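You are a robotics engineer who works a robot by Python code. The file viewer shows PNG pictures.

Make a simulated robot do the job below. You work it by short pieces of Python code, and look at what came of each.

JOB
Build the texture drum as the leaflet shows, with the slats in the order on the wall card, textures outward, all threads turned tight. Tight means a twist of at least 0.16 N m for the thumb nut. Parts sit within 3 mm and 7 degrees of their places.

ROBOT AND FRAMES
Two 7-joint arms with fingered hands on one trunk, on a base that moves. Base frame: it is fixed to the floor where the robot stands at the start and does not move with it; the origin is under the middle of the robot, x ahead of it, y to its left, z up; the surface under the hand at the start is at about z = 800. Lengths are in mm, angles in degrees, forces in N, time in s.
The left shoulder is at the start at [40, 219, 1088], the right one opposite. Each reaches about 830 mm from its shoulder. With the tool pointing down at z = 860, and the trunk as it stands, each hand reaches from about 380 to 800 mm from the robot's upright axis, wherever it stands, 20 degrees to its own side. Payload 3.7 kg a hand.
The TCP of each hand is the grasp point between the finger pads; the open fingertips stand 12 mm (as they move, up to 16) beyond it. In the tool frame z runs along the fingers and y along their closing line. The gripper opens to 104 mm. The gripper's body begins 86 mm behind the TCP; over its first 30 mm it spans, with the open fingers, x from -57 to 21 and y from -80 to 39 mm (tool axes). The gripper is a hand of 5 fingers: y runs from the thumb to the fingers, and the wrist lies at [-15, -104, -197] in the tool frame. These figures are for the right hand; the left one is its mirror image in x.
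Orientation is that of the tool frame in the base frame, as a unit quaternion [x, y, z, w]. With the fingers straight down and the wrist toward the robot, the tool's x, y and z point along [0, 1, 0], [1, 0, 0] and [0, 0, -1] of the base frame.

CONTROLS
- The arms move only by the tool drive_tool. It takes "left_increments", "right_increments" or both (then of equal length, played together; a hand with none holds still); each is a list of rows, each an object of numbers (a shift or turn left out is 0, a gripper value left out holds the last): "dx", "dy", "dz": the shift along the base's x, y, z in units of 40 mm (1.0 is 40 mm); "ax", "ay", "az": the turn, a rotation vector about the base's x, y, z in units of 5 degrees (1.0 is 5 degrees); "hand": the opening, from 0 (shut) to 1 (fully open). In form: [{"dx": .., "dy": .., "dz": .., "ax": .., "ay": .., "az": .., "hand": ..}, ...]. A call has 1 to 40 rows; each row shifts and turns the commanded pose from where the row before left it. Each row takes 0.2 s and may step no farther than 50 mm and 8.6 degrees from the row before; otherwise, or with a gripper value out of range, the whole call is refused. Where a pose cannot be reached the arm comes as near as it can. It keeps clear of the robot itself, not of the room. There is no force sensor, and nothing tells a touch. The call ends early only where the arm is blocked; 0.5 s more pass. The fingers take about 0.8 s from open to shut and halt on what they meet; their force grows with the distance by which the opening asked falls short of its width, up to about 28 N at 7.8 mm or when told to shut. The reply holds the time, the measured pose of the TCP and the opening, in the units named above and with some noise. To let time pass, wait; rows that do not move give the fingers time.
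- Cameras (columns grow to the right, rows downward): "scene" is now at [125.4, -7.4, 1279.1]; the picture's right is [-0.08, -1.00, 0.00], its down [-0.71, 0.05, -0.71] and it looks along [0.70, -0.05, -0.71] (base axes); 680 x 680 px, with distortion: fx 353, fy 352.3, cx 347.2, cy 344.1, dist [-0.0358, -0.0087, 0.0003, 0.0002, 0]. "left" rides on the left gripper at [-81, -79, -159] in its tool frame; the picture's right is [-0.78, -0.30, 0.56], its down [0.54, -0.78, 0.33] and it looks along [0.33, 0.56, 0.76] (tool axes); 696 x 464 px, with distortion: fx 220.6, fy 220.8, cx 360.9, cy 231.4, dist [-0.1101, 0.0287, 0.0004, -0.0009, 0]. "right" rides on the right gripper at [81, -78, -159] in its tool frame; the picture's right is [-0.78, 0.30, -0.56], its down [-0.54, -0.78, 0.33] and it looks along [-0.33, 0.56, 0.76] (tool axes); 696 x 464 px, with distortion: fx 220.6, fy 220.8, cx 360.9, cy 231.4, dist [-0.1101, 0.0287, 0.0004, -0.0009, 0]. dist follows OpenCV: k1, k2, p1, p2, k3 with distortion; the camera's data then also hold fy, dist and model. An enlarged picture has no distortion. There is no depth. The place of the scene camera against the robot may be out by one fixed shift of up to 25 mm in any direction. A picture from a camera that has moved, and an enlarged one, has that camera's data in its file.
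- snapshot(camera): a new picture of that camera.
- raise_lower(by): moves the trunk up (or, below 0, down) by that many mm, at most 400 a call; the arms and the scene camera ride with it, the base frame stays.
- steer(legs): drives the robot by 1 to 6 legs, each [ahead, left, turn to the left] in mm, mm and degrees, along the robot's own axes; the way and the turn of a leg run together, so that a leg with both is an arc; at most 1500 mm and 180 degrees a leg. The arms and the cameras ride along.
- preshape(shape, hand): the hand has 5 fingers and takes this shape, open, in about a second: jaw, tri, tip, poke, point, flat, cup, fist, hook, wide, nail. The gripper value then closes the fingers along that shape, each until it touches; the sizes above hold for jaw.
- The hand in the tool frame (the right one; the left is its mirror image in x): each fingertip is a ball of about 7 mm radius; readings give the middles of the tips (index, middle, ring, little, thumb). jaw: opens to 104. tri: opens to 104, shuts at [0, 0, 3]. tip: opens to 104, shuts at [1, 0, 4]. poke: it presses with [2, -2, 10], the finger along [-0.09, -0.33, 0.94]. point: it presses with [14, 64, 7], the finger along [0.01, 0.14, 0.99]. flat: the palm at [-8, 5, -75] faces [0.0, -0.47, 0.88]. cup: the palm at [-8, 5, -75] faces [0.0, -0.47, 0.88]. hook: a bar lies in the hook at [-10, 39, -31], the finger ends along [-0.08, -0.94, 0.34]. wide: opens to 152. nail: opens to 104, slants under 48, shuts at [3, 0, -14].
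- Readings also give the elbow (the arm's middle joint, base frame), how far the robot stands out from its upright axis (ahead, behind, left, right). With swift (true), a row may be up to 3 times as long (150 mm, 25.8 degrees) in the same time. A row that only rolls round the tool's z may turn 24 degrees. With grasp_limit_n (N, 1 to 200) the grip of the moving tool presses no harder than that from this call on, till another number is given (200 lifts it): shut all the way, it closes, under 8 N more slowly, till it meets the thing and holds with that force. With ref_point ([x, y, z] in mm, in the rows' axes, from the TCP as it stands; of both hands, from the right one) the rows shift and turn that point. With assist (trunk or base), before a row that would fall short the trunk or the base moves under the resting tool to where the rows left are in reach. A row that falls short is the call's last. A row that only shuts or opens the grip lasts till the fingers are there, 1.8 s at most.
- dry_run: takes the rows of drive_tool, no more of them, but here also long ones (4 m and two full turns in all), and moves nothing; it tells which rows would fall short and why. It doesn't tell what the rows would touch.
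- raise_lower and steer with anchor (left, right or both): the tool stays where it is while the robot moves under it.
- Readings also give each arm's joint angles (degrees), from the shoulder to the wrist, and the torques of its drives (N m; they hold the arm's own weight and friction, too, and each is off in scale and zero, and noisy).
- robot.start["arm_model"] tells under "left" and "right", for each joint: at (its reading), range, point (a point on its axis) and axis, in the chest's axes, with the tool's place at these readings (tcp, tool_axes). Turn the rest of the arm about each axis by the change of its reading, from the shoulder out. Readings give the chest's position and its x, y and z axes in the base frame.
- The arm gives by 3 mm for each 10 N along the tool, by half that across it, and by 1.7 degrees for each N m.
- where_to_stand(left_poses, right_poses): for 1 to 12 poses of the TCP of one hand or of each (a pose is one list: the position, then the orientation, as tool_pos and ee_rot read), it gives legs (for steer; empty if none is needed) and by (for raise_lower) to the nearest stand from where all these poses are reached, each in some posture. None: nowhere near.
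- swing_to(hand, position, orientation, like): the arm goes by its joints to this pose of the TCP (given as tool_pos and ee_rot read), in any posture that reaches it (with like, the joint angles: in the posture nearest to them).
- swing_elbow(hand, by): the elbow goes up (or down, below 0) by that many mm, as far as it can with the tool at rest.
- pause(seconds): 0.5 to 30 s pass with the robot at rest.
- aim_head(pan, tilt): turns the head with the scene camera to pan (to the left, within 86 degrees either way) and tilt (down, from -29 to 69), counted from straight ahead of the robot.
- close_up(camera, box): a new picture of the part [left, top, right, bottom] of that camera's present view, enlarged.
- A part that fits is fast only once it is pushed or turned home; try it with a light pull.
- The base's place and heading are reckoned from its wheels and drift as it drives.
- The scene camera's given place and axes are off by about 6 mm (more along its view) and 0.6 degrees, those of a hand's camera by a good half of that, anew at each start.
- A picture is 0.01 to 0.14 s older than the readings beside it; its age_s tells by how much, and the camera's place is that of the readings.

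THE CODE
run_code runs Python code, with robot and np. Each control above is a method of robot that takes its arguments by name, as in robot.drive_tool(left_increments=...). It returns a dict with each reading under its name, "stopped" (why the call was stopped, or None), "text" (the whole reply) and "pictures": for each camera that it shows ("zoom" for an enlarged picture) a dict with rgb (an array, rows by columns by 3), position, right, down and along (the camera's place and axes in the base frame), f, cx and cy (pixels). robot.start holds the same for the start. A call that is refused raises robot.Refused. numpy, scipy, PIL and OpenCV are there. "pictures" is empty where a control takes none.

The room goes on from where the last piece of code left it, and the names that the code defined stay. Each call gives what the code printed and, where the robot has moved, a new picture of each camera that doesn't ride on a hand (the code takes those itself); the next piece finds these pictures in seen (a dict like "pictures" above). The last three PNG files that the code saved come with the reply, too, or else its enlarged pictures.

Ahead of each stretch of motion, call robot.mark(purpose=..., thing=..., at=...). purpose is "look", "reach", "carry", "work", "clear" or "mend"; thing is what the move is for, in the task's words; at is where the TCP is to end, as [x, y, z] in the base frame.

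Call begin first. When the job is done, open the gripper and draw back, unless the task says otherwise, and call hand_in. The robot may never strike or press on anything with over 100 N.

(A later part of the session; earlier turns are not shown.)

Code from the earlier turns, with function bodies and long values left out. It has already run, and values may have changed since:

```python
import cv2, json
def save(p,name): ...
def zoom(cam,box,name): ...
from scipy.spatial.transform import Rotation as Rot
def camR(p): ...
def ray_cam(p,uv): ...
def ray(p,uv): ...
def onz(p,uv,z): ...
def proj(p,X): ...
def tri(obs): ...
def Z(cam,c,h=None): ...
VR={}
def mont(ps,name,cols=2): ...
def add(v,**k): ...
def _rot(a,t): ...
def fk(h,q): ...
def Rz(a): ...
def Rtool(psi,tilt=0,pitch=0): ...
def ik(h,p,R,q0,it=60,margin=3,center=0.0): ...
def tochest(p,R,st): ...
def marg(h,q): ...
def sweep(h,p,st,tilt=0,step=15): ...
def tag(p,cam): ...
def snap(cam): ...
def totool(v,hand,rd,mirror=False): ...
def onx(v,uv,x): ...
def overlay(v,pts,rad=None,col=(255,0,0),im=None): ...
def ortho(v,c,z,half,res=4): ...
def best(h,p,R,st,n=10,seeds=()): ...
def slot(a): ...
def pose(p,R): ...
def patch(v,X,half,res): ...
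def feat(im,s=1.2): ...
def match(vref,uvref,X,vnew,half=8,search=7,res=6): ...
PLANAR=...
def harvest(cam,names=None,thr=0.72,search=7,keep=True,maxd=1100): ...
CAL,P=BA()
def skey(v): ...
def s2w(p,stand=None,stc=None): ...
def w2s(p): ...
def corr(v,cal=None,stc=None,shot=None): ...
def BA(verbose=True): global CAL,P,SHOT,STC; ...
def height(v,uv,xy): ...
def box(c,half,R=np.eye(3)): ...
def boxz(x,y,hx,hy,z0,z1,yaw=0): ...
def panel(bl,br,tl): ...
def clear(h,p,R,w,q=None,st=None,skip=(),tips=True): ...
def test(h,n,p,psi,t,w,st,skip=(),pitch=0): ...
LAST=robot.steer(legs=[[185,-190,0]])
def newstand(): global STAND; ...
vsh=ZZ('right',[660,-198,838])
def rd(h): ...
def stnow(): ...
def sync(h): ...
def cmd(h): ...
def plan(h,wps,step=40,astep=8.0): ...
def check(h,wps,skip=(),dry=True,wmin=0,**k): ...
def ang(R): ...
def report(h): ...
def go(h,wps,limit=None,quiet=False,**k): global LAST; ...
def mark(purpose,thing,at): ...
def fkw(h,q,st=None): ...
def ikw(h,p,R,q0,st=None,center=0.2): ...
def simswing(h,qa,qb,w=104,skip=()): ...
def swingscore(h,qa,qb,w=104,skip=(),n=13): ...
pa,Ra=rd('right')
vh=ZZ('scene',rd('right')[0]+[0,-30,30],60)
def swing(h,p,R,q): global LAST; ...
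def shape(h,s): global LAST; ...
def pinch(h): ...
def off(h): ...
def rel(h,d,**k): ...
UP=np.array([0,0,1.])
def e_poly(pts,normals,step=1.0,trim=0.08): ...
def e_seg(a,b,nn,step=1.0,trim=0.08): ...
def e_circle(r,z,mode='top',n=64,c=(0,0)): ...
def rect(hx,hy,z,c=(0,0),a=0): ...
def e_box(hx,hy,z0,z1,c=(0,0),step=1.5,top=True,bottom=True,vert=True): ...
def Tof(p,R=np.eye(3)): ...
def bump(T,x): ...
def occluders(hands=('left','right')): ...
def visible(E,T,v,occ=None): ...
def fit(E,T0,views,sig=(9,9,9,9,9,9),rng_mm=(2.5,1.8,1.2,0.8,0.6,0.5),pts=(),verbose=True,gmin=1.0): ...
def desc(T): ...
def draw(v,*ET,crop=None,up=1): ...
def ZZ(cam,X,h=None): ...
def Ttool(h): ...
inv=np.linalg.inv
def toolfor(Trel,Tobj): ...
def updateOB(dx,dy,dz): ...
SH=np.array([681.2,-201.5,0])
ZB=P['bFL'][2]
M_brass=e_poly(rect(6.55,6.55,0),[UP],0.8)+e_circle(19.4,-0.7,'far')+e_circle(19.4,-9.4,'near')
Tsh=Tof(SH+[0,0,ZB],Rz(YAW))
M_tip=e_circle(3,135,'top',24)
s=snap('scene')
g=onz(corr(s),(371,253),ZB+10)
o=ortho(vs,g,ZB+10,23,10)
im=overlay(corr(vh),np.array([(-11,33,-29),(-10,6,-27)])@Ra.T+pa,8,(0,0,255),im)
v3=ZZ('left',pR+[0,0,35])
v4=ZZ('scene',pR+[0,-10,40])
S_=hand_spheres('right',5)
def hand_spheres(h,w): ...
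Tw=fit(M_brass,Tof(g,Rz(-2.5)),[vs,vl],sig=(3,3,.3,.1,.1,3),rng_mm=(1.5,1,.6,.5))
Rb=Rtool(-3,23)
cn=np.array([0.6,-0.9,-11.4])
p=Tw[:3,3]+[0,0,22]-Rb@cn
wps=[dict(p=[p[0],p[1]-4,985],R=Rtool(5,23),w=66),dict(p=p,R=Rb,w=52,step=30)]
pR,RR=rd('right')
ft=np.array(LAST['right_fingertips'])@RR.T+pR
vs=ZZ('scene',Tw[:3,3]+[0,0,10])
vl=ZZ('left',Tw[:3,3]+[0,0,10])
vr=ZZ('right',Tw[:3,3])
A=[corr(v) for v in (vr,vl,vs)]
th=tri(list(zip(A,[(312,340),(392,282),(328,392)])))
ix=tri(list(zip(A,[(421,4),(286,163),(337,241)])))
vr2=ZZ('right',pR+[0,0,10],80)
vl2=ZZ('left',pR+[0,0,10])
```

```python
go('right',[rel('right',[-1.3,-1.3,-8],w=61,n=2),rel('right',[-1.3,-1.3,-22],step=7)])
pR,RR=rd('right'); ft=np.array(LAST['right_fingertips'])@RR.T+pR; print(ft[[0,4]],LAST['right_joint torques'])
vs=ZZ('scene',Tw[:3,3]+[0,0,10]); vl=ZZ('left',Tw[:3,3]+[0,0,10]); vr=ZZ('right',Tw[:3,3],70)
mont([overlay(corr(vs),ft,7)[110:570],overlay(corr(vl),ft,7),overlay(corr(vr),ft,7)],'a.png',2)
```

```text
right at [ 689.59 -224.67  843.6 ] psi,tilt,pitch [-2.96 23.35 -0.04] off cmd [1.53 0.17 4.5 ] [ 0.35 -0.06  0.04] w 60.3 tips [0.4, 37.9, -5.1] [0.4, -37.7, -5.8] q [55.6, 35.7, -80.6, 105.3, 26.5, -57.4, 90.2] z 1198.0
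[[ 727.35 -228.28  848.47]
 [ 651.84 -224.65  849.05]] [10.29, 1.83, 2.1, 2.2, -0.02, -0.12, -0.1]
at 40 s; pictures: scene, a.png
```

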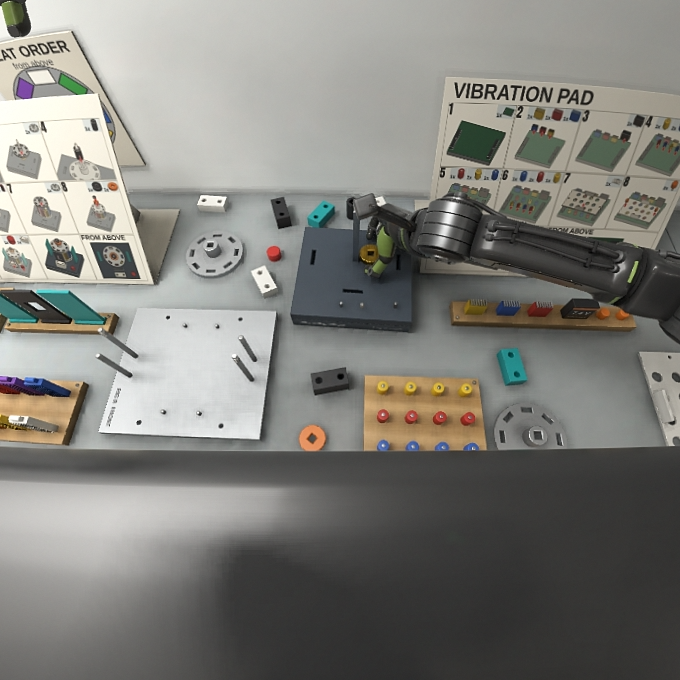

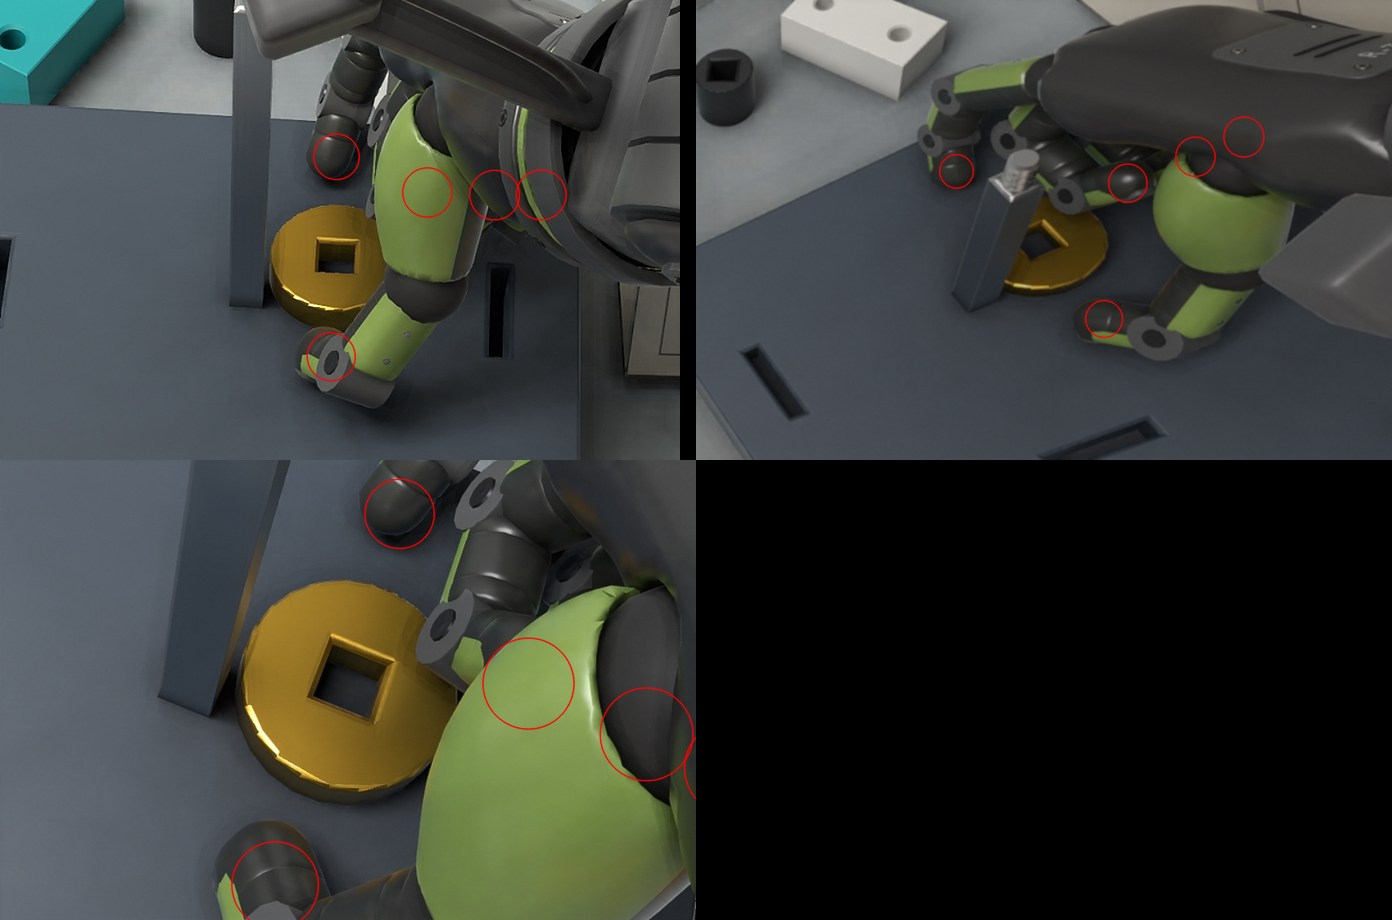

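```python
go('right',[rel('right',[0,0,-2.0],w=50,n=3),dict(n=2)])
go('right',[dict(w=0)],limit=6)
pR,RR=rd('right'); ft=np.array(LAST['right_fingertips'])@RR.T+pR; print(ft[[0,4]],LAST['right_joint torques'])
vs=ZZ('scene',Tw[:3,3]+[0,0,10]); vl=ZZ('left',Tw[:3,3]+[0,0,10]); vr=ZZ('right',Tw[:3,3],70)
T=fit(M_brass,Tw,[vr,vs,vl],sig=(3,3,2,3,3,3))
mont([overlay(corr(vs),ft,7)[110:570],overlay(corr(vl),ft,7),overlay(corr(vr),ft,7)],'a.png',2)
```

```text
right at [ 687.39 -224.27  837.1 ] psi,tilt,pitch [-3.01 22.86  0.12] off cmd [-0.67  0.57 -0.  ] [-0.14  0.12 -0.01] w 34.5 tips [1.8, 26.7, -12.9] [2.2, -25.1, -14.8] q [54.9, 35.5, -80.9, 105.0, 25.6, -57.3, 90.6] z 1197.4
right at [ 687.59 -224.07  837.3 ] psi,tilt,pitch [-3.01 22.86  0.12] off cmd [-0.47  0.77  0.2 ] [-0.14  0.12 -0.01] w 35.1 tips [2.4, 24.5, -12.5] [2.2, -25.1, -14.8] q [54.9, 35.5, -80.9, 105.0, 25.6, -57.3, 90.6] z 1197.4
[[ 711.94 -228.    849.7 ]
 [ 662.36 -226.47  851.84]] [14.21, 0.88, 5.33, 4.6, -0.53, 0.47, 0.12]
fit p [ 688.26 -228.15  851.43] yaw -1.4 lean x -3.3 y 0.8 sd [0.16 0.14 0.32 1.29 1.04 1.16] [(24, 0.21), (32, 0.22), (51, 0.18)]
at 43 s; pictures: scene, a.png
```

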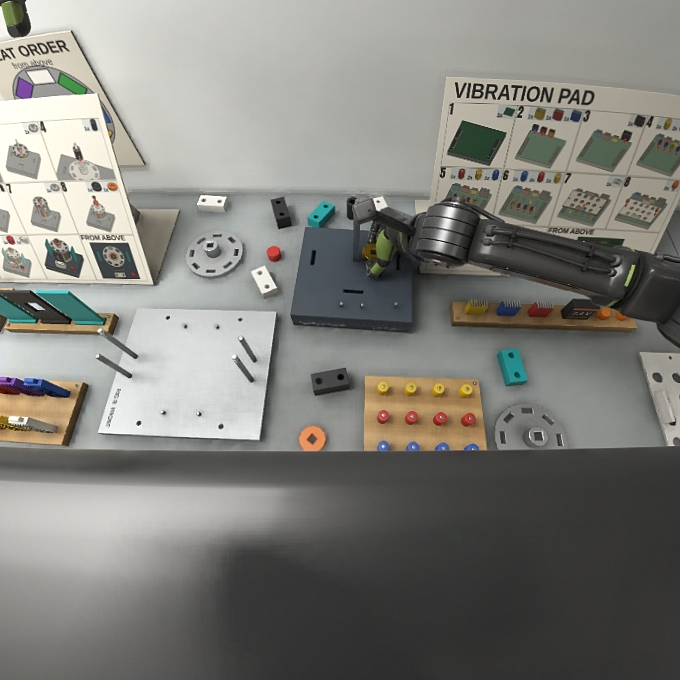

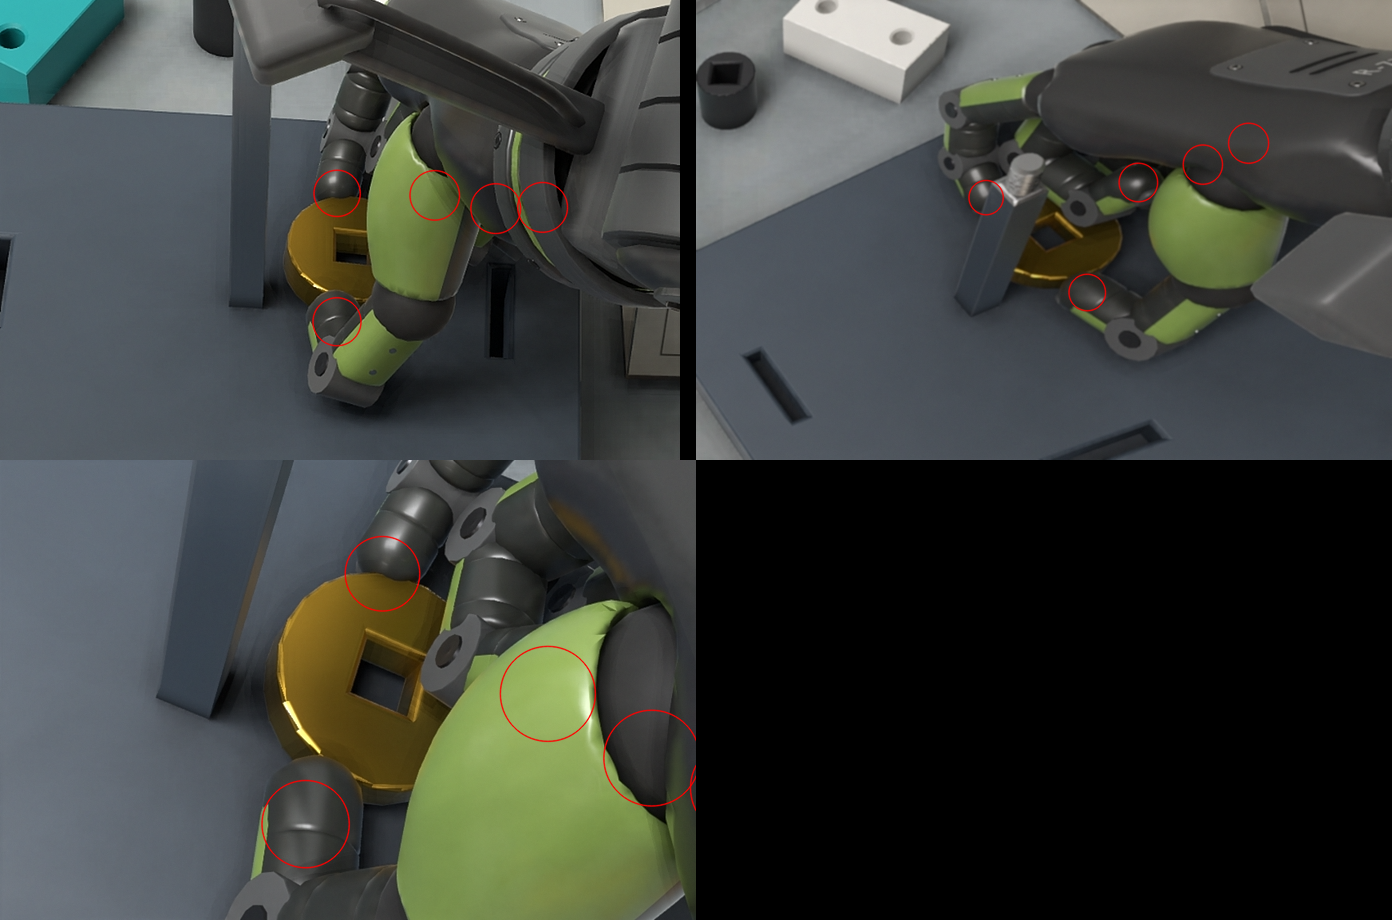

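```python
A=[corr(v) for v in (vr,vl,vs)]
th=tri(list(zip(A,[(316,343),(382,291),(331,423)]))); ix=tri([(A[0],(388,88)),(A[2],(339,290))])
print(th,ix); print('tool',(th[0]-pR)@RR,(ix[0]-pR)@RR)
T=fit(M_brass,Tof([690,-232,850],Rz(-3)),[vr,vs,vl],sig=(3,3,2,4,4,4),pts=[(vr,(6.55,6.55,0),(367,169)),(vr,(-6.55,6.55,0),(349,232)),(vr,(-6.55,-6.55,0),(414,261)),(vs,(6.55,6.55,0),(333,338)),(vs,(-6.55,6.55,0),(334,374))])
v1=ZZ('right',th[0]); v2=ZZ('right',ix[0]); v3=ZZ('left',th[0]); v4=ZZ('scene',th[0])
def cr(v,X,hh=115,up=2):
    u=proj(corr(v),X).astype(int); H,W=v['rgb'].shape[:2]; x0=int(np.clip(u[0]-hh,0,W-2*hh)); y0=int(np.clip(u[1]-hh,0,H-2*hh)); im=v['rgb'][y0:y0+2*hh,x0:x0+2*hh]
    im=(255*(im/255.)**0.6).astype(np.uint8); return cv2.resize(im,None,fx=up,fy=up,interpolation=cv2.INTER_CUBIC)
mont([cr(v1,th[0]),cr(v2,ix[0]),cr(v3,th[0]),cr(v4,th[0]),cr(v4,ix[0]),draw(vr,(M_brass,T),crop=(T[:3,3],230))],'a.png',3)
```

```text
(array([ 665.02, -225.64,  852.08]), array([1.82, 1.35, 0.73])) (array([ 719.79, -228.66,  846.31]), array([0.46, 0.46]))
tool [  3.18 -22.49 -14.65] [ 0.86 32.37 -9.49]
fit p [ 692.1  -233.64  851.87] yaw -2.9 lean x 3.5 y -5.2 sd [0.13 0.07 0.3  0.88 0.66 0.67] [(62, 0.05), (29, 0.24), (48, 0.36)]
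at 43 s; pictures: a.png
```

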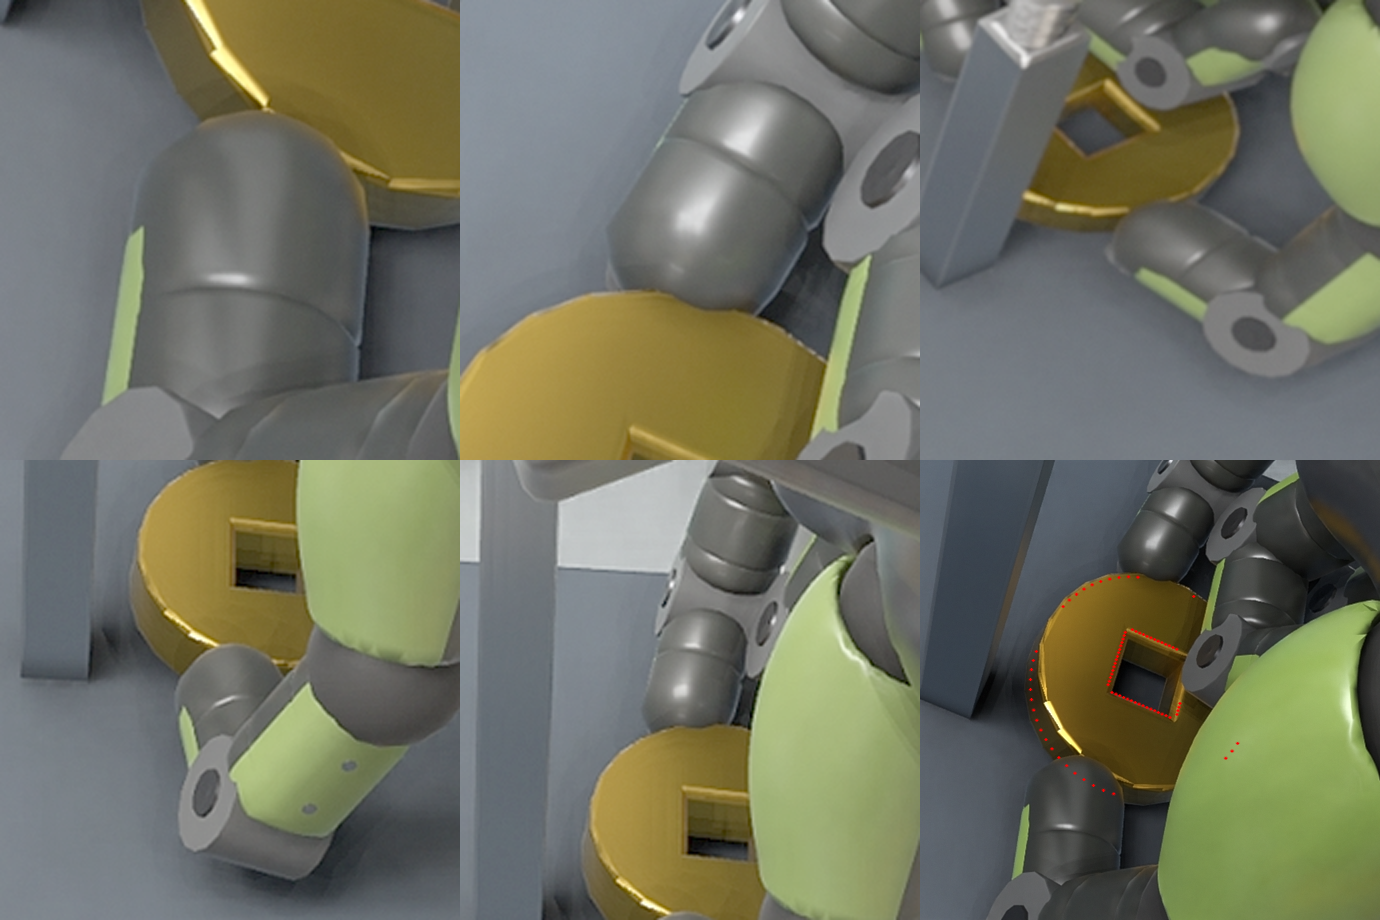

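```python
LOG=[]
mark('mend','brass washer',[691,-233,843])
go('right',[rel('right',[0,0,3],w=62,n=2),rel('right',[2,-2,26],w=80,step=13)],limit=200,quiet=True)
shape('right','tip')
vs=ZZ('scene',[691,-233,850]); vl=ZZ('left',[691,-233,850]); vr=ZZ('right',[691,-233,850],70)
Tw=fit(M_brass,Tof([691.5,-233,ZB+10],Rz(-3)),[vr,vs,vl],sig=(3,3,.3,.1,.1,4),rng_mm=(3,2.5,2,1.5,1,.6,.5))
Tw=fit(M_brass,Tw,[vr],sig=(3,3,.01,.01,.01,4),rng_mm=(1.5,1,.6,.5))
report('right')
mont([draw(vr,(M_brass,Tw),crop=(Tw[:3,3],200)),draw(vs,(M_brass,Tw),crop=(Tw[:3,3],200),up=2),draw(vl,(M_brass,Tw),crop=(Tw[:3,3],200),up=2)],'a.png',3)
```

```text
fit p [ 691.17 -233.55  849.34] yaw -0.7 lean x 0.0 y -0.0 sd [0.09 0.05 0.19 0.1  0.1  0.71] [(90, 0.18), (49, 0.36), (55, 0.38)]
fit p [ 691.26 -233.09  849.34] yaw -3.8 lean x 0.0 y -0.0 sd [0.06 0.06 0.01 0.01 0.01 0.8 ] [(92, 0.16)]
right at [ 690.09 -226.47  863.1 ] psi,tilt,pitch [-3.01 22.86  0.12] off cmd [ 0.03  0.37 -0.  ] [-0.14  0.12 -0.01] w 98.2 tips [1.2, 55.3, 3.1] [-0.5, -58.3, 1.9] q [57.2, 36.2, -79.4, 107.2, 28.9, -59.9, 89.3] z 1197.4
at 45 s; pictures: scene, a.png
```

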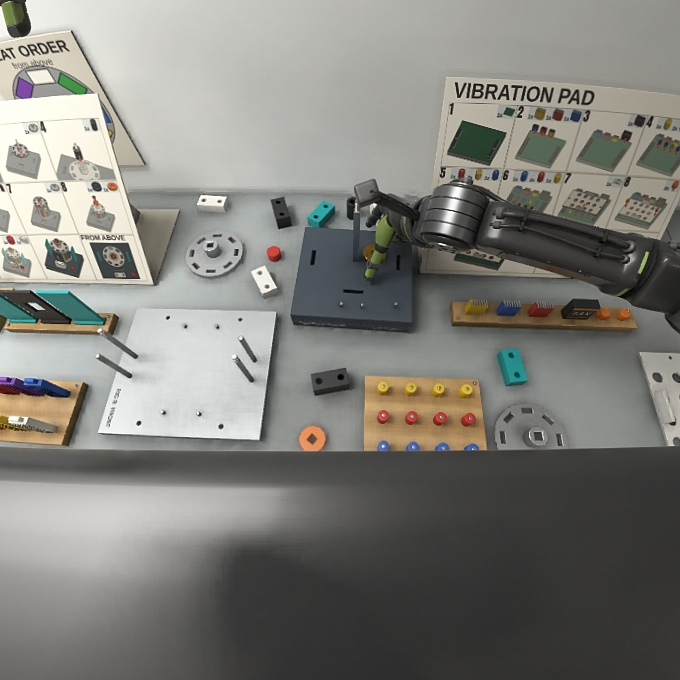

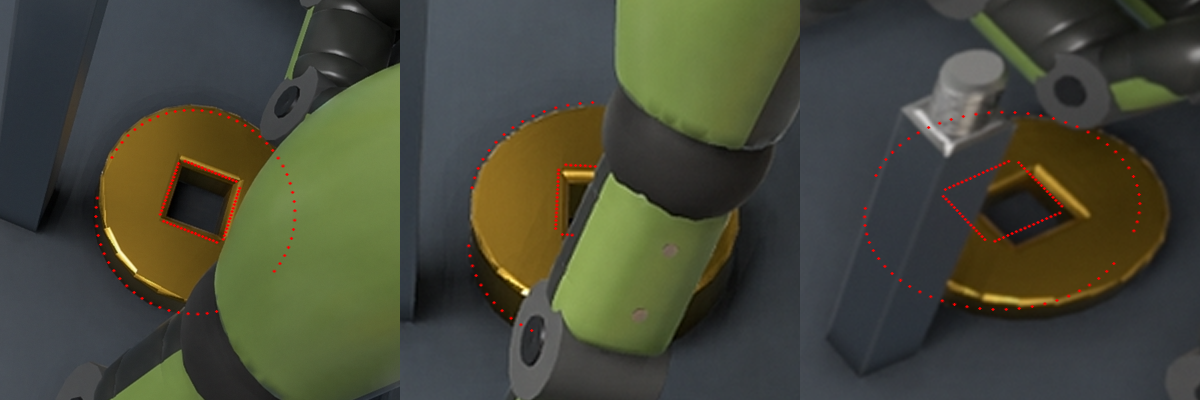

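```python
M_shaft=e_box(5,5,0,115,top=False,bottom=True,step=2)
vs=ZZ('scene',[691,-233,850]); vl=ZZ('left',[691,-233,850]); vr=ZZ('right',[691,-233,850],70)
print(vl['position'],vl['age_s'],LAST['left_tool_pos'],LAST['t'])
for v in (vs,vl,vr): v['occ']=None
mont([draw(v,(M_brass,Tw),(M_shaft+M_tip,Tsh),crop=(Tw[:3,3]+[0,10,10],230),up=u) for v,u in ((vr,1),(vs,1.5),(vl,1.7))],'a.png',3)
```

```text
[ 558.4  -43.9 1402.7] 0.023 [636.5, 37.2, 1243.1] 45.3
at 45 s; pictures: a.png
```

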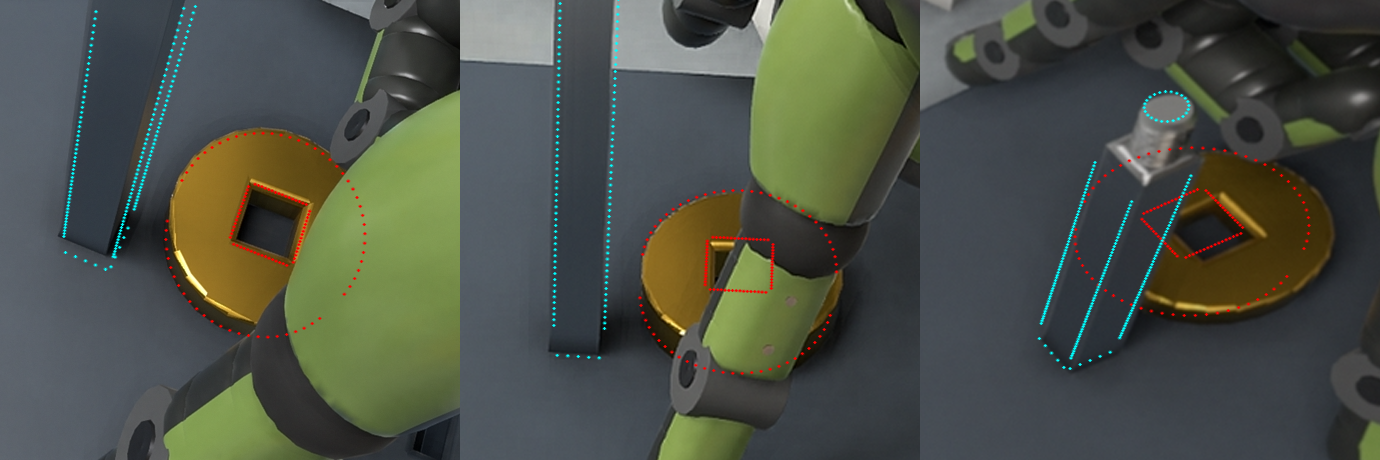

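```python
A=[corr(v) for v in (vr,vl,vs)]
print(desc(Tw),proj(A[1],Tw[:3,3]),proj(A[1],SH+[0,0,975]),proj(A[1],[688.3,-227.4,849.8]),A[1]['position'],A[0]['position'],A[2]['position'])
mont([ortho(v,(691,-233),849.5,30,7) for v in (vr,vl,vs)],'a.png',3)
```

```text
p [ 691.26 -233.09  849.34] yaw -3.8 lean x 0.0 y -0.0 [339.94 232.06] [325.27 163.01] [330.62 245.23] [ 556.8   -43.79 1402.87] [ 615.62 -209.52 1045.82] [ 279.99 -187.46 1345.19]
at 45 s; pictures: a.png
```

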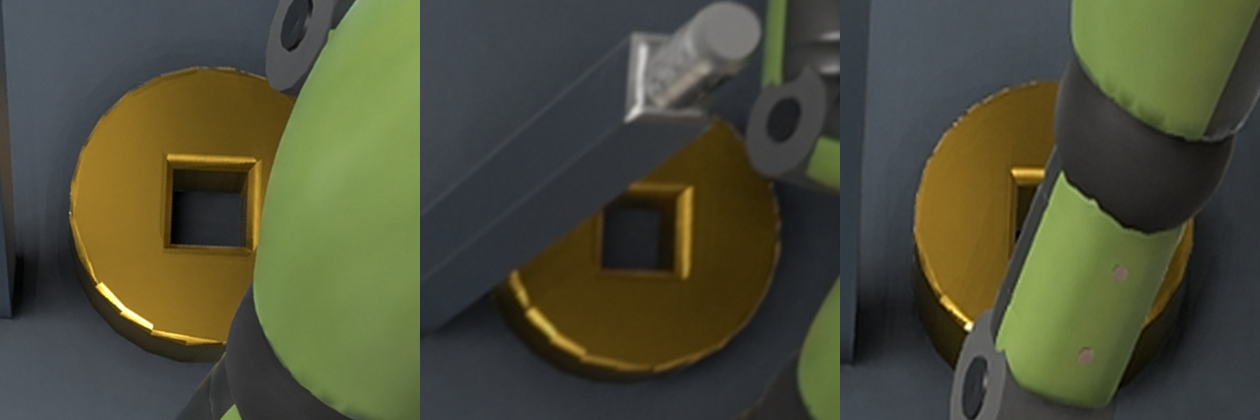

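```python
def ortho_T(v,T,c,half,res):
    v=corr(v); n=int(2*half*res); g=(np.arange(n)-(n-1)/2)/res
    X=np.stack([np.repeat((c[0]-g)[:,None],n,1),np.repeat((c[1]-g)[None,:],n,0),np.full((n,n),c[2])],-1).reshape(-1,3)@T[:3,:3].T+T[:3,3]
    uv=proj(v,X).reshape(n,n,2).astype(np.float32)
    return cv2.remap(v['rgb'],uv[...,0],uv[...,1],cv2.INTER_CUBIC)
def gam(im,g=0.55): return (255*(im/255.)**g).astype(np.uint8)
Tsh=Tof([680.6,-201.1,P['bFL'][2]],Rz(-4.4))
for n in ['bFL','bBL','bBR','pin1','pin2','pin3','tip']: print(n,(inv(Tsh)@np.r_[P[n],1])[:3])
mont([gam(ortho_T(vsh,Tsh,c,23,10)) for c in [(0,76,0),(-63,0,0),(0,-76,0)]]+[gam(ortho_T(VR['shaft'],Tsh,(0,76,0),23,10)),gam(ortho_T(VR['base'],Tsh,(-63,0,0),23,10)),gam(ortho_T(VR['shaft'],Tsh,(0,-76,0),23,10))],'a.png',3)
```

```text
bFL [-119.58   99.85    0.  ]
bBL [69.75 99.97  0.07]
bBR [ 69.39 -99.42   0.09]
pin1 [-97.71  17.38  10.07]
pin2 [-97.9  -16.56  10.31]
pin3 [-92.64 -71.77  11.93]
tip [ -0.25   0.38 134.85]
at 45 s; pictures: a.png
```

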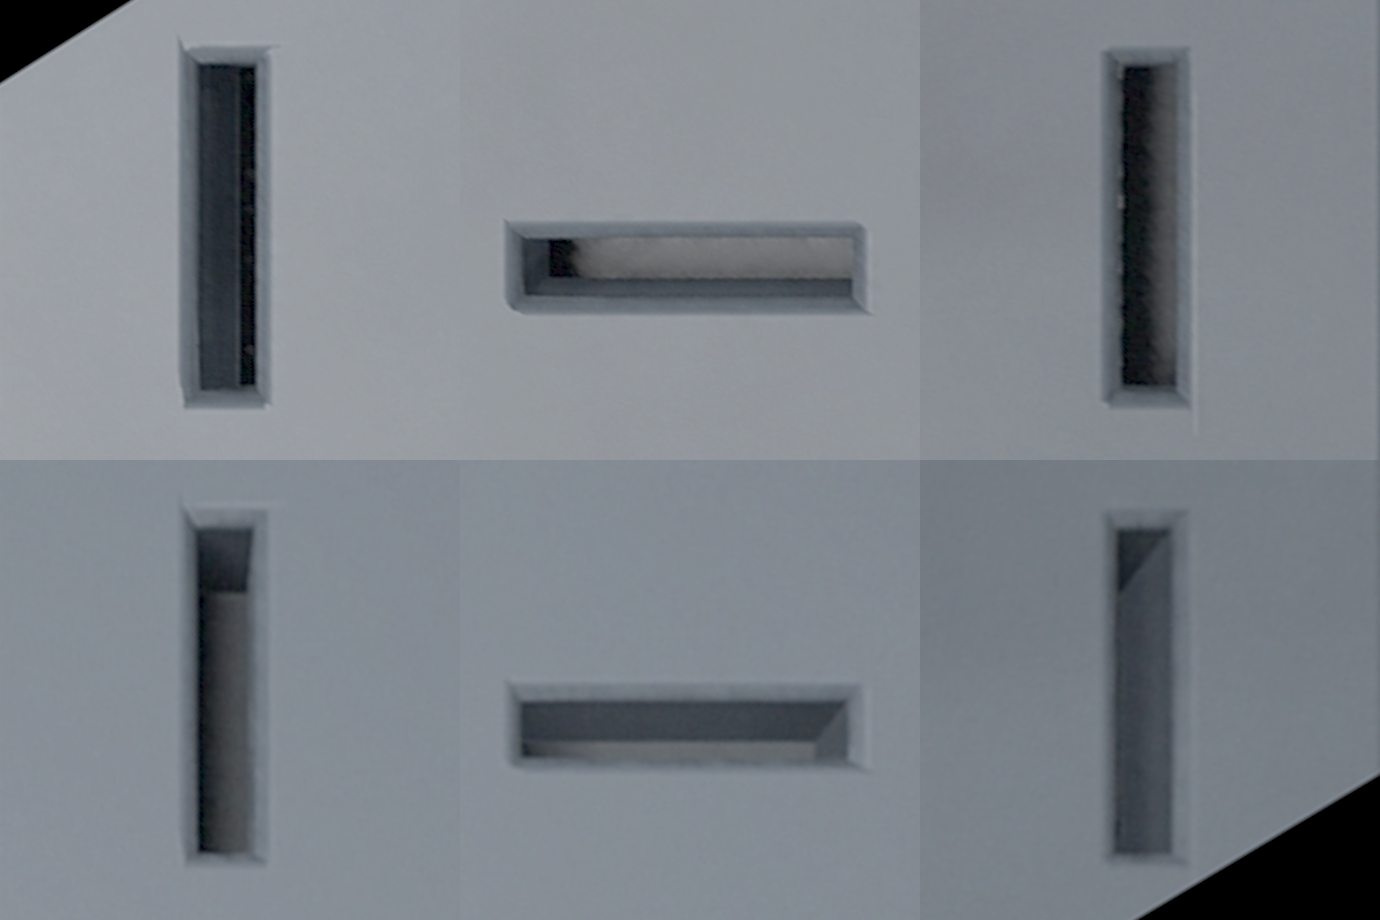

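```python
Tsh=Tof([680.6,-200.8,839.7],Rz(-4.4)); SH=Tsh[:3,3]*[1,1,0]; ZB=839.7; YAW=-4.4
def D(x,y,z): return Tsh[:3,:3]@np.array([x,y,z],float)+Tsh[:3,3]
def e_slot(hx,hy,z,c,a=0,ch=1.5,step=1.5):
    return e_poly(rect(hx+ch,hy+ch,z,c,a),[UP],step)+e_poly(rect(hx,hy,z-ch,c,a),[UP],step)
M_slots=e_slot(16.35,2.85,0,(0,76))+e_slot(16.35,2.85,0,(0,-76))+e_slot(2.85,16.35,0,(-67,0))
M_outline=e_poly(rect(95,100,0,(-25,0)),[UP],4,0.02)
M_pins=e_circle(2.1,10,'top',10,(-98,17))+e_circle(2.1,10,'top',10,(-98,-17))+e_circle(2.1,12,'top',10,(-93,-72))
def M_fixed(z0=0): return M_slots+M_outline+e_box(5,5,z0,115,top=False,bottom=(z0==0),step=2)+M_tip
FIXED=M_fixed()
REG={}
def xf(E,T):
    E=np.array(E).copy(); E[:,:3]=E[:,:3]@T[:3,:3].T+T[:3,3]
    for k in (3,6,9): E[:,k:k+3]=E[:,k:k+3]@T[:3,:3].T
    return E
def tiles(cam,pts,h,s=None,margin=25):
    s=s or snap(cam); sc=corr(s); H,W=s['rgb'].shape[:2]; out=[]; occ=occluders()
    for X in pts:
        d=X-sc['position']
        if d@sc['along']<0.4*np.linalg.norm(d): continue
        u=proj(sc,X)
        if not(0<u[0]<W and 0<u[1]<H): continue
        if any(margin<w[0]<t['rgb'].shape[1]-margin and margin<w[1]<t['rgb'].shape[0]-margin for t in out for w in [proj(corr(t),X)]): continue
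        v=tag(Z(cam,u,h),cam); v['occ']=occ; out.append(v)
    return out
def register(cam,E=None,pts=None,h=None,verbose=True,rng_mm=(3,2.2,1.5,1,.7,.5,.4)):
    E=xf(FIXED,Tsh) if E is None else E
    if pts is None: pts=[D(0,0,60),D(0,0,0),D(0,0,130),D(0,76,0),D(-67,0,0),D(0,-76,0),D(-120,100,0),D(70,100,0),D(-120,-100,0),D(70,-100,0)]
    s=snap(cam); o=corr(s)['position']; dist=np.linalg.norm(o-pts[0])
    h=h or max(58,min(130,s['f']*95/dist))
    vs=tiles(cam,pts,h,s,60); T0=Tof(o); sg=(1.5,1.5,1.5,.25,.25,.25) if cam!='scene' else (1,1,1,.1,.1,.1)
    T=fit(xf(E,inv(T0)),T0,vs,sig=sg,rng_mm=rng_mm,verbose=False); dl=inv(T@inv(T0)); REG[s['_k']]=dl
    X=pts[0]; 
    if verbose: print('reg',cam,len(vs),'shift at target',dl[:3,:3]@X+dl[:3,3]-X,'rot',Rot.from_matrix(dl[:3,:3]).as_rotvec(degrees=True))
    return [reg(v) for v in vs],dl
def reg(v):
    q=dict(corr(v)); dl=REG.get(q['_k'])
    if dl is None or q.get('regd'): return q
    q['position']=dl[:3,:3]@q['position']+dl[:3,3]; q['regd']=True
    for k in ('right','down','along'): q[k]=dl[:3,:3]@q[k]
    return q
ims=[]
for cam in ('right','left','scene'):
    vv,dl=register(cam); ims.append(draw(vv[0],(FIXED,Tsh),crop=(D(0,0,40),230)))
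A=[reg(ZZ(c,[691,-233,850])) for c in ('right','left','scene')]
mont(ims+[ortho(v,(691,-233),849.7,30,7.6) for v in A],'a.png',3)
```

```text
reg right 3 shift at target [-2.77 -1.01 -0.56] rot [-0.09 -0.04  0.05]
reg left 6 shift at target [ 0.89  0.55 -0.74] rot [-0.15 -0.17  0.09]
reg scene 6 shift at target [-0.58 -0.23 -1.01] rot [-0.12 -0.1  -0.08]
at 45 s; pictures: a.png
```

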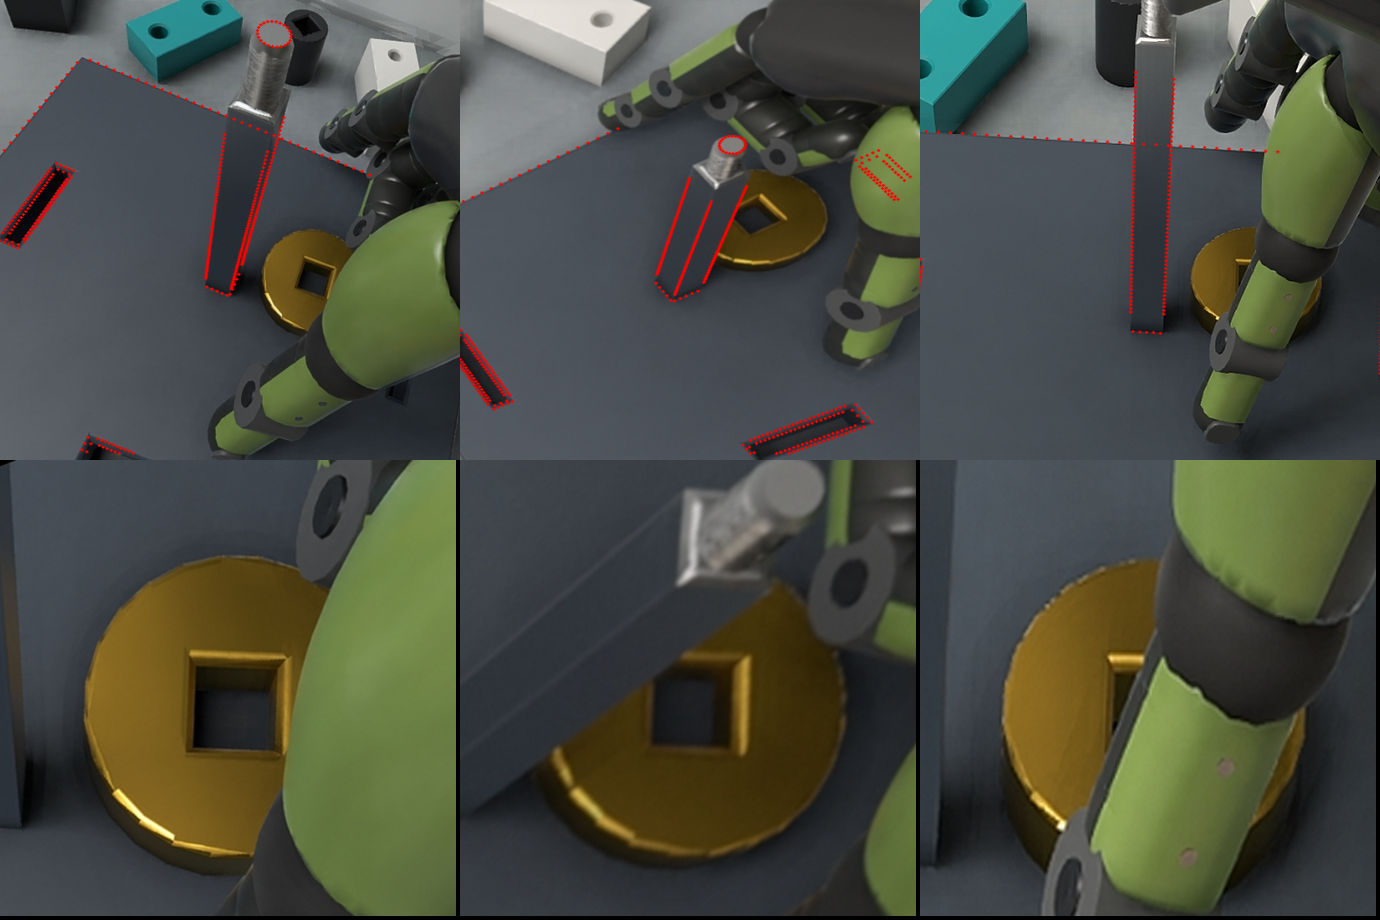

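```python
Tw=Tof([689.0,-234.3,849.7],Rz(-1.5)); Rb=Rtool(-2,25)
ct=np.array([1.2,-0.6,3.8]); p=Tw[:3,3]+[1.2,0.5,-10+7.5]-Rb@ct
mark('mend','brass washer',p)
go('right',[dict(p=p+[0,0,12],R=Rb,w=52,n=4),dict(p=p,w=50,step=6),dict(n=1)])
def look(X,cams=('right','left','scene'),h=None,verbose=True,**k):
    out=[]
    for c in cams:
        register(c,verbose=verbose,**k); out.append(reg(ZZ(c,X,h)))
    return out
A=look(Tw[:3,3])
pR,RR=rd('right'); ft=np.array(LAST['right_fingertips'])@RR.T+pR; print(ft[[0,4]],LAST['right_joint torques'])
mont([overlay(v,ft,7)[:460] if v['cam']!='scene' else overlay(v,ft,7)[110:570] for v in A]+[gam(ortho(A[0],Tw[:3,3],847,38,6),.8)],'a.png',2)
```

```text
right at [ 691.9  -236.47  852.7 ] psi,tilt,pitch [-2.04 24.91  0.04] off cmd [1.19 0.05 2.56] [-0.09  0.04 -0.04] w 48.6 tips [-0.3, 32.7, 4.6] [1.1, -31.7, 3.3] q [55.4, 38.6, -78.9, 106.2, 29.3, -54.6, 87.7] z 1197.4
reg right 5 shift at target [-2.27  0.26  0.2 ] rot [-0.05 -0.04  0.02]
reg left 6 shift at target [ 0.94  0.39 -0.82] rot [-0.15 -0.19  0.07]
reg scene 6 shift at target [-0.7  -0.25 -0.74] rot [-0.07  0.06 -0.07]
[[ 724.63 -235.97  848.38]
 [ 660.3  -232.95  850.19]] [12.13, 1.44, 3.66, 3.97, -0.05, 0.11, -0.07]
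at 47 s; pictures: scene, a.png
```

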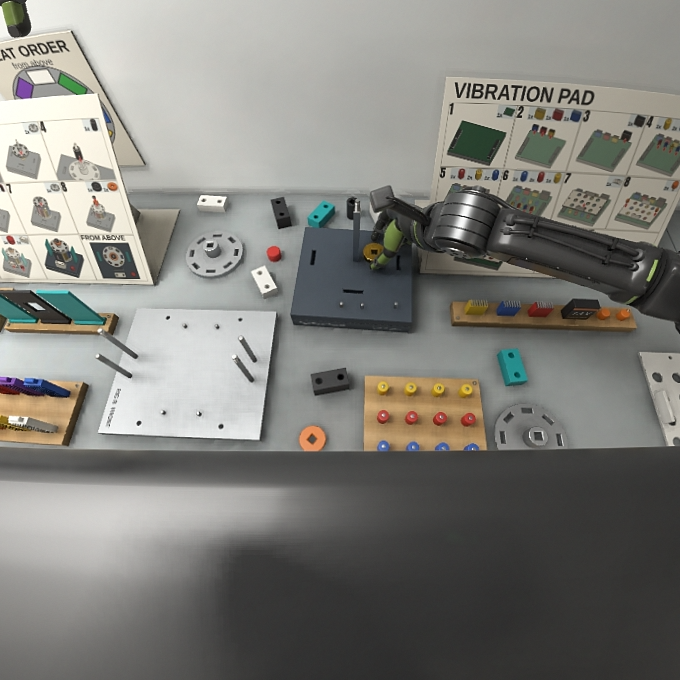

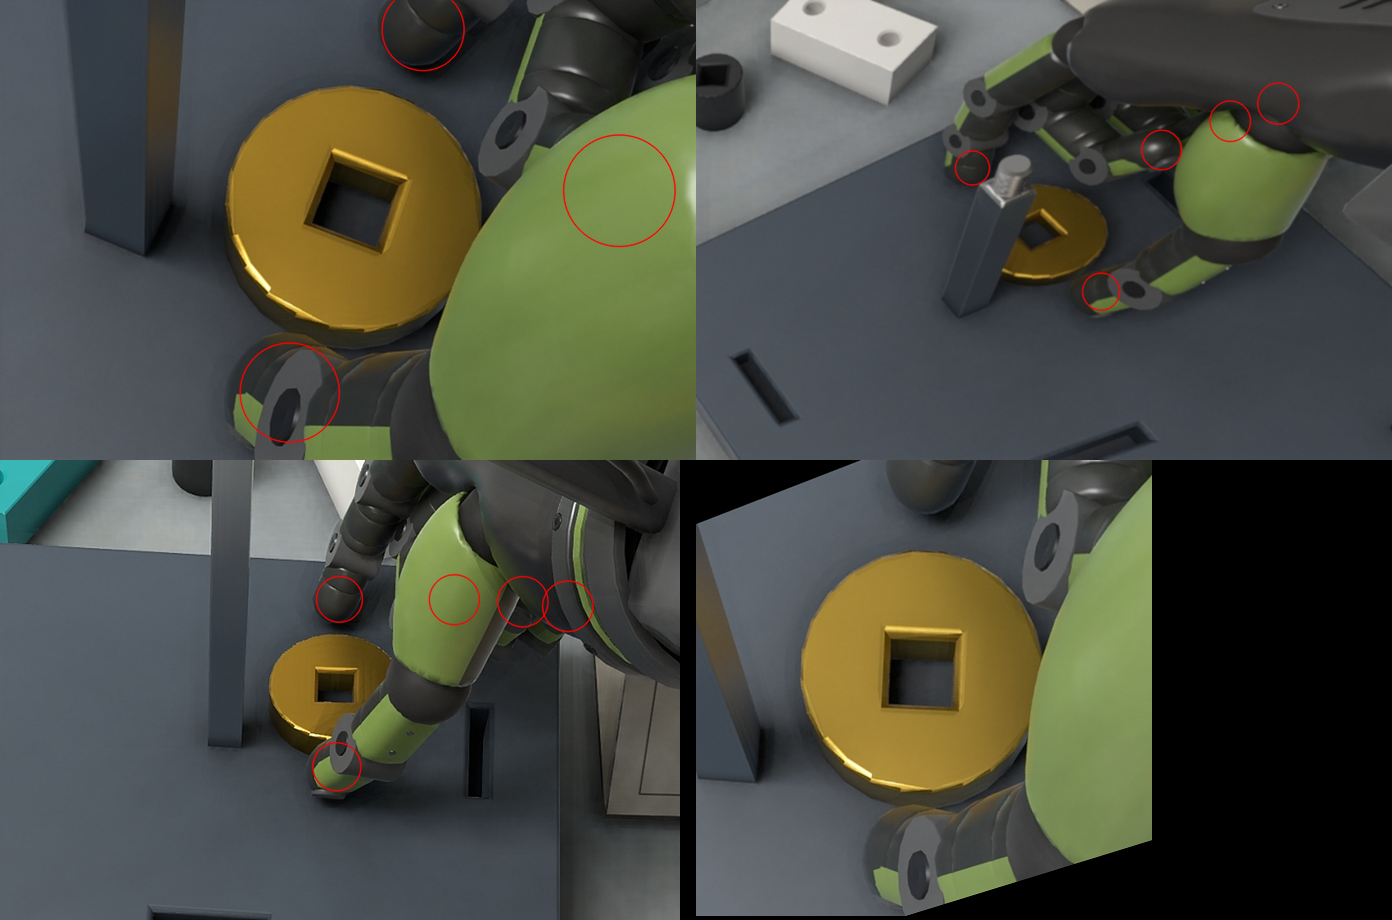

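```python
go('right',[rel('right',[-2.8,-0.3,0],w=45,n=2)],quiet=True)
go('right',[dict(w=0)],limit=7); print(LAST['right_joint torques'],LAST['t'])
def inhand(h,M,Tg,**k):
    v=ZZ(h,Tg[:3,3]); T=fit(M,Tg,[v],verbose=False,**k); return v,T
v0=ZZ('right',Tw[:3,3]); 
go('right',[rel('right',[0,0,12],step=4)]); print(LAST['right_joint torques'],LAST['t'])
box0=None
s=snap('right'); u0=proj(corr(s),Ttool('right')[:3,3]+rd('right')[1]@[0,0,4]); v1=tag(Z('right',u0),'right')
A=look(Tw[:3,3]+[0,0,10],verbose=False)
T1=fit(M_brass,Tof(Tw[:3,3]+[0,0,8],Rz(-1.5)),A,sig=(3,3,3,4,4,4),rng_mm=(3,2,1.5,1,.6,.5))
pR,RR=rd('right'); ft=np.array(LAST['right_fingertips'])@RR.T+pR; print(ft[[0,4]],LAST['t'])
LAST=robot.pause(seconds=1.5); v2=tag(Z('right',u0),'right'); print(LAST['t'],LAST['right_width'],LAST['right_fingertips'][0],LAST['right_fingertips'][4])
mont([v1,v2,draw(A[2],(M_brass,T1),crop=(T1[:3,3],230),up=2),draw(A[1],(M_brass,T1),crop=(T1[:3,3],230),up=2.5)],'a.png',2)
```

```text
right at [ 688.2  -236.67  853.5 ] psi,tilt,pitch [-2.21 24.99 -0.  ] off cmd [0.29 0.14 3.36] [-0.01 -0.   -0.21] w 29.9 tips [-0.2, 26.1, 5.3] [1.2, -25.9, 3.9] q [55.1, 38.8, -78.9, 106.9, 29.0, -54.7, 88.0] z 1197.2
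[11.68, 2.65, 3.38, 3.23, -0.15, -0.06, -0.07] 48.7
right at [ 688.6  -236.27  861.6 ] psi,tilt,pitch [-2.1  25.    0.14] off cmd [ 0.69  0.54 -0.54] [ 0.01  0.14 -0.1 ] w 36.0 tips [0.1, 25.1, 4.4] [0.7, -25.0, 3.5] q [56.0, 39.1, -78.3, 108.1, 30.1, -56.3, 87.8] z 1197.2
[14.09, 1.55, 5.48, 4.26, -0.45, 0.63, 0.08] 49.8
fit p [ 688.71 -234.87  861.44] yaw -1.7 lean x -0.3 y -1.8 sd [0.07 0.04 0.12 0.49 0.41 0.53] [(99, 0.27), (95, 0.19), (78, 0.1)]
[[ 713.74 -235.24  857.59]
 [ 663.68 -233.24  858.78]] 49.8
51.3 35.4 [0.1, 25.1, 4.4] [1.3, -25.3, 3.0]
at 51 s; pictures: scene, a.png
```

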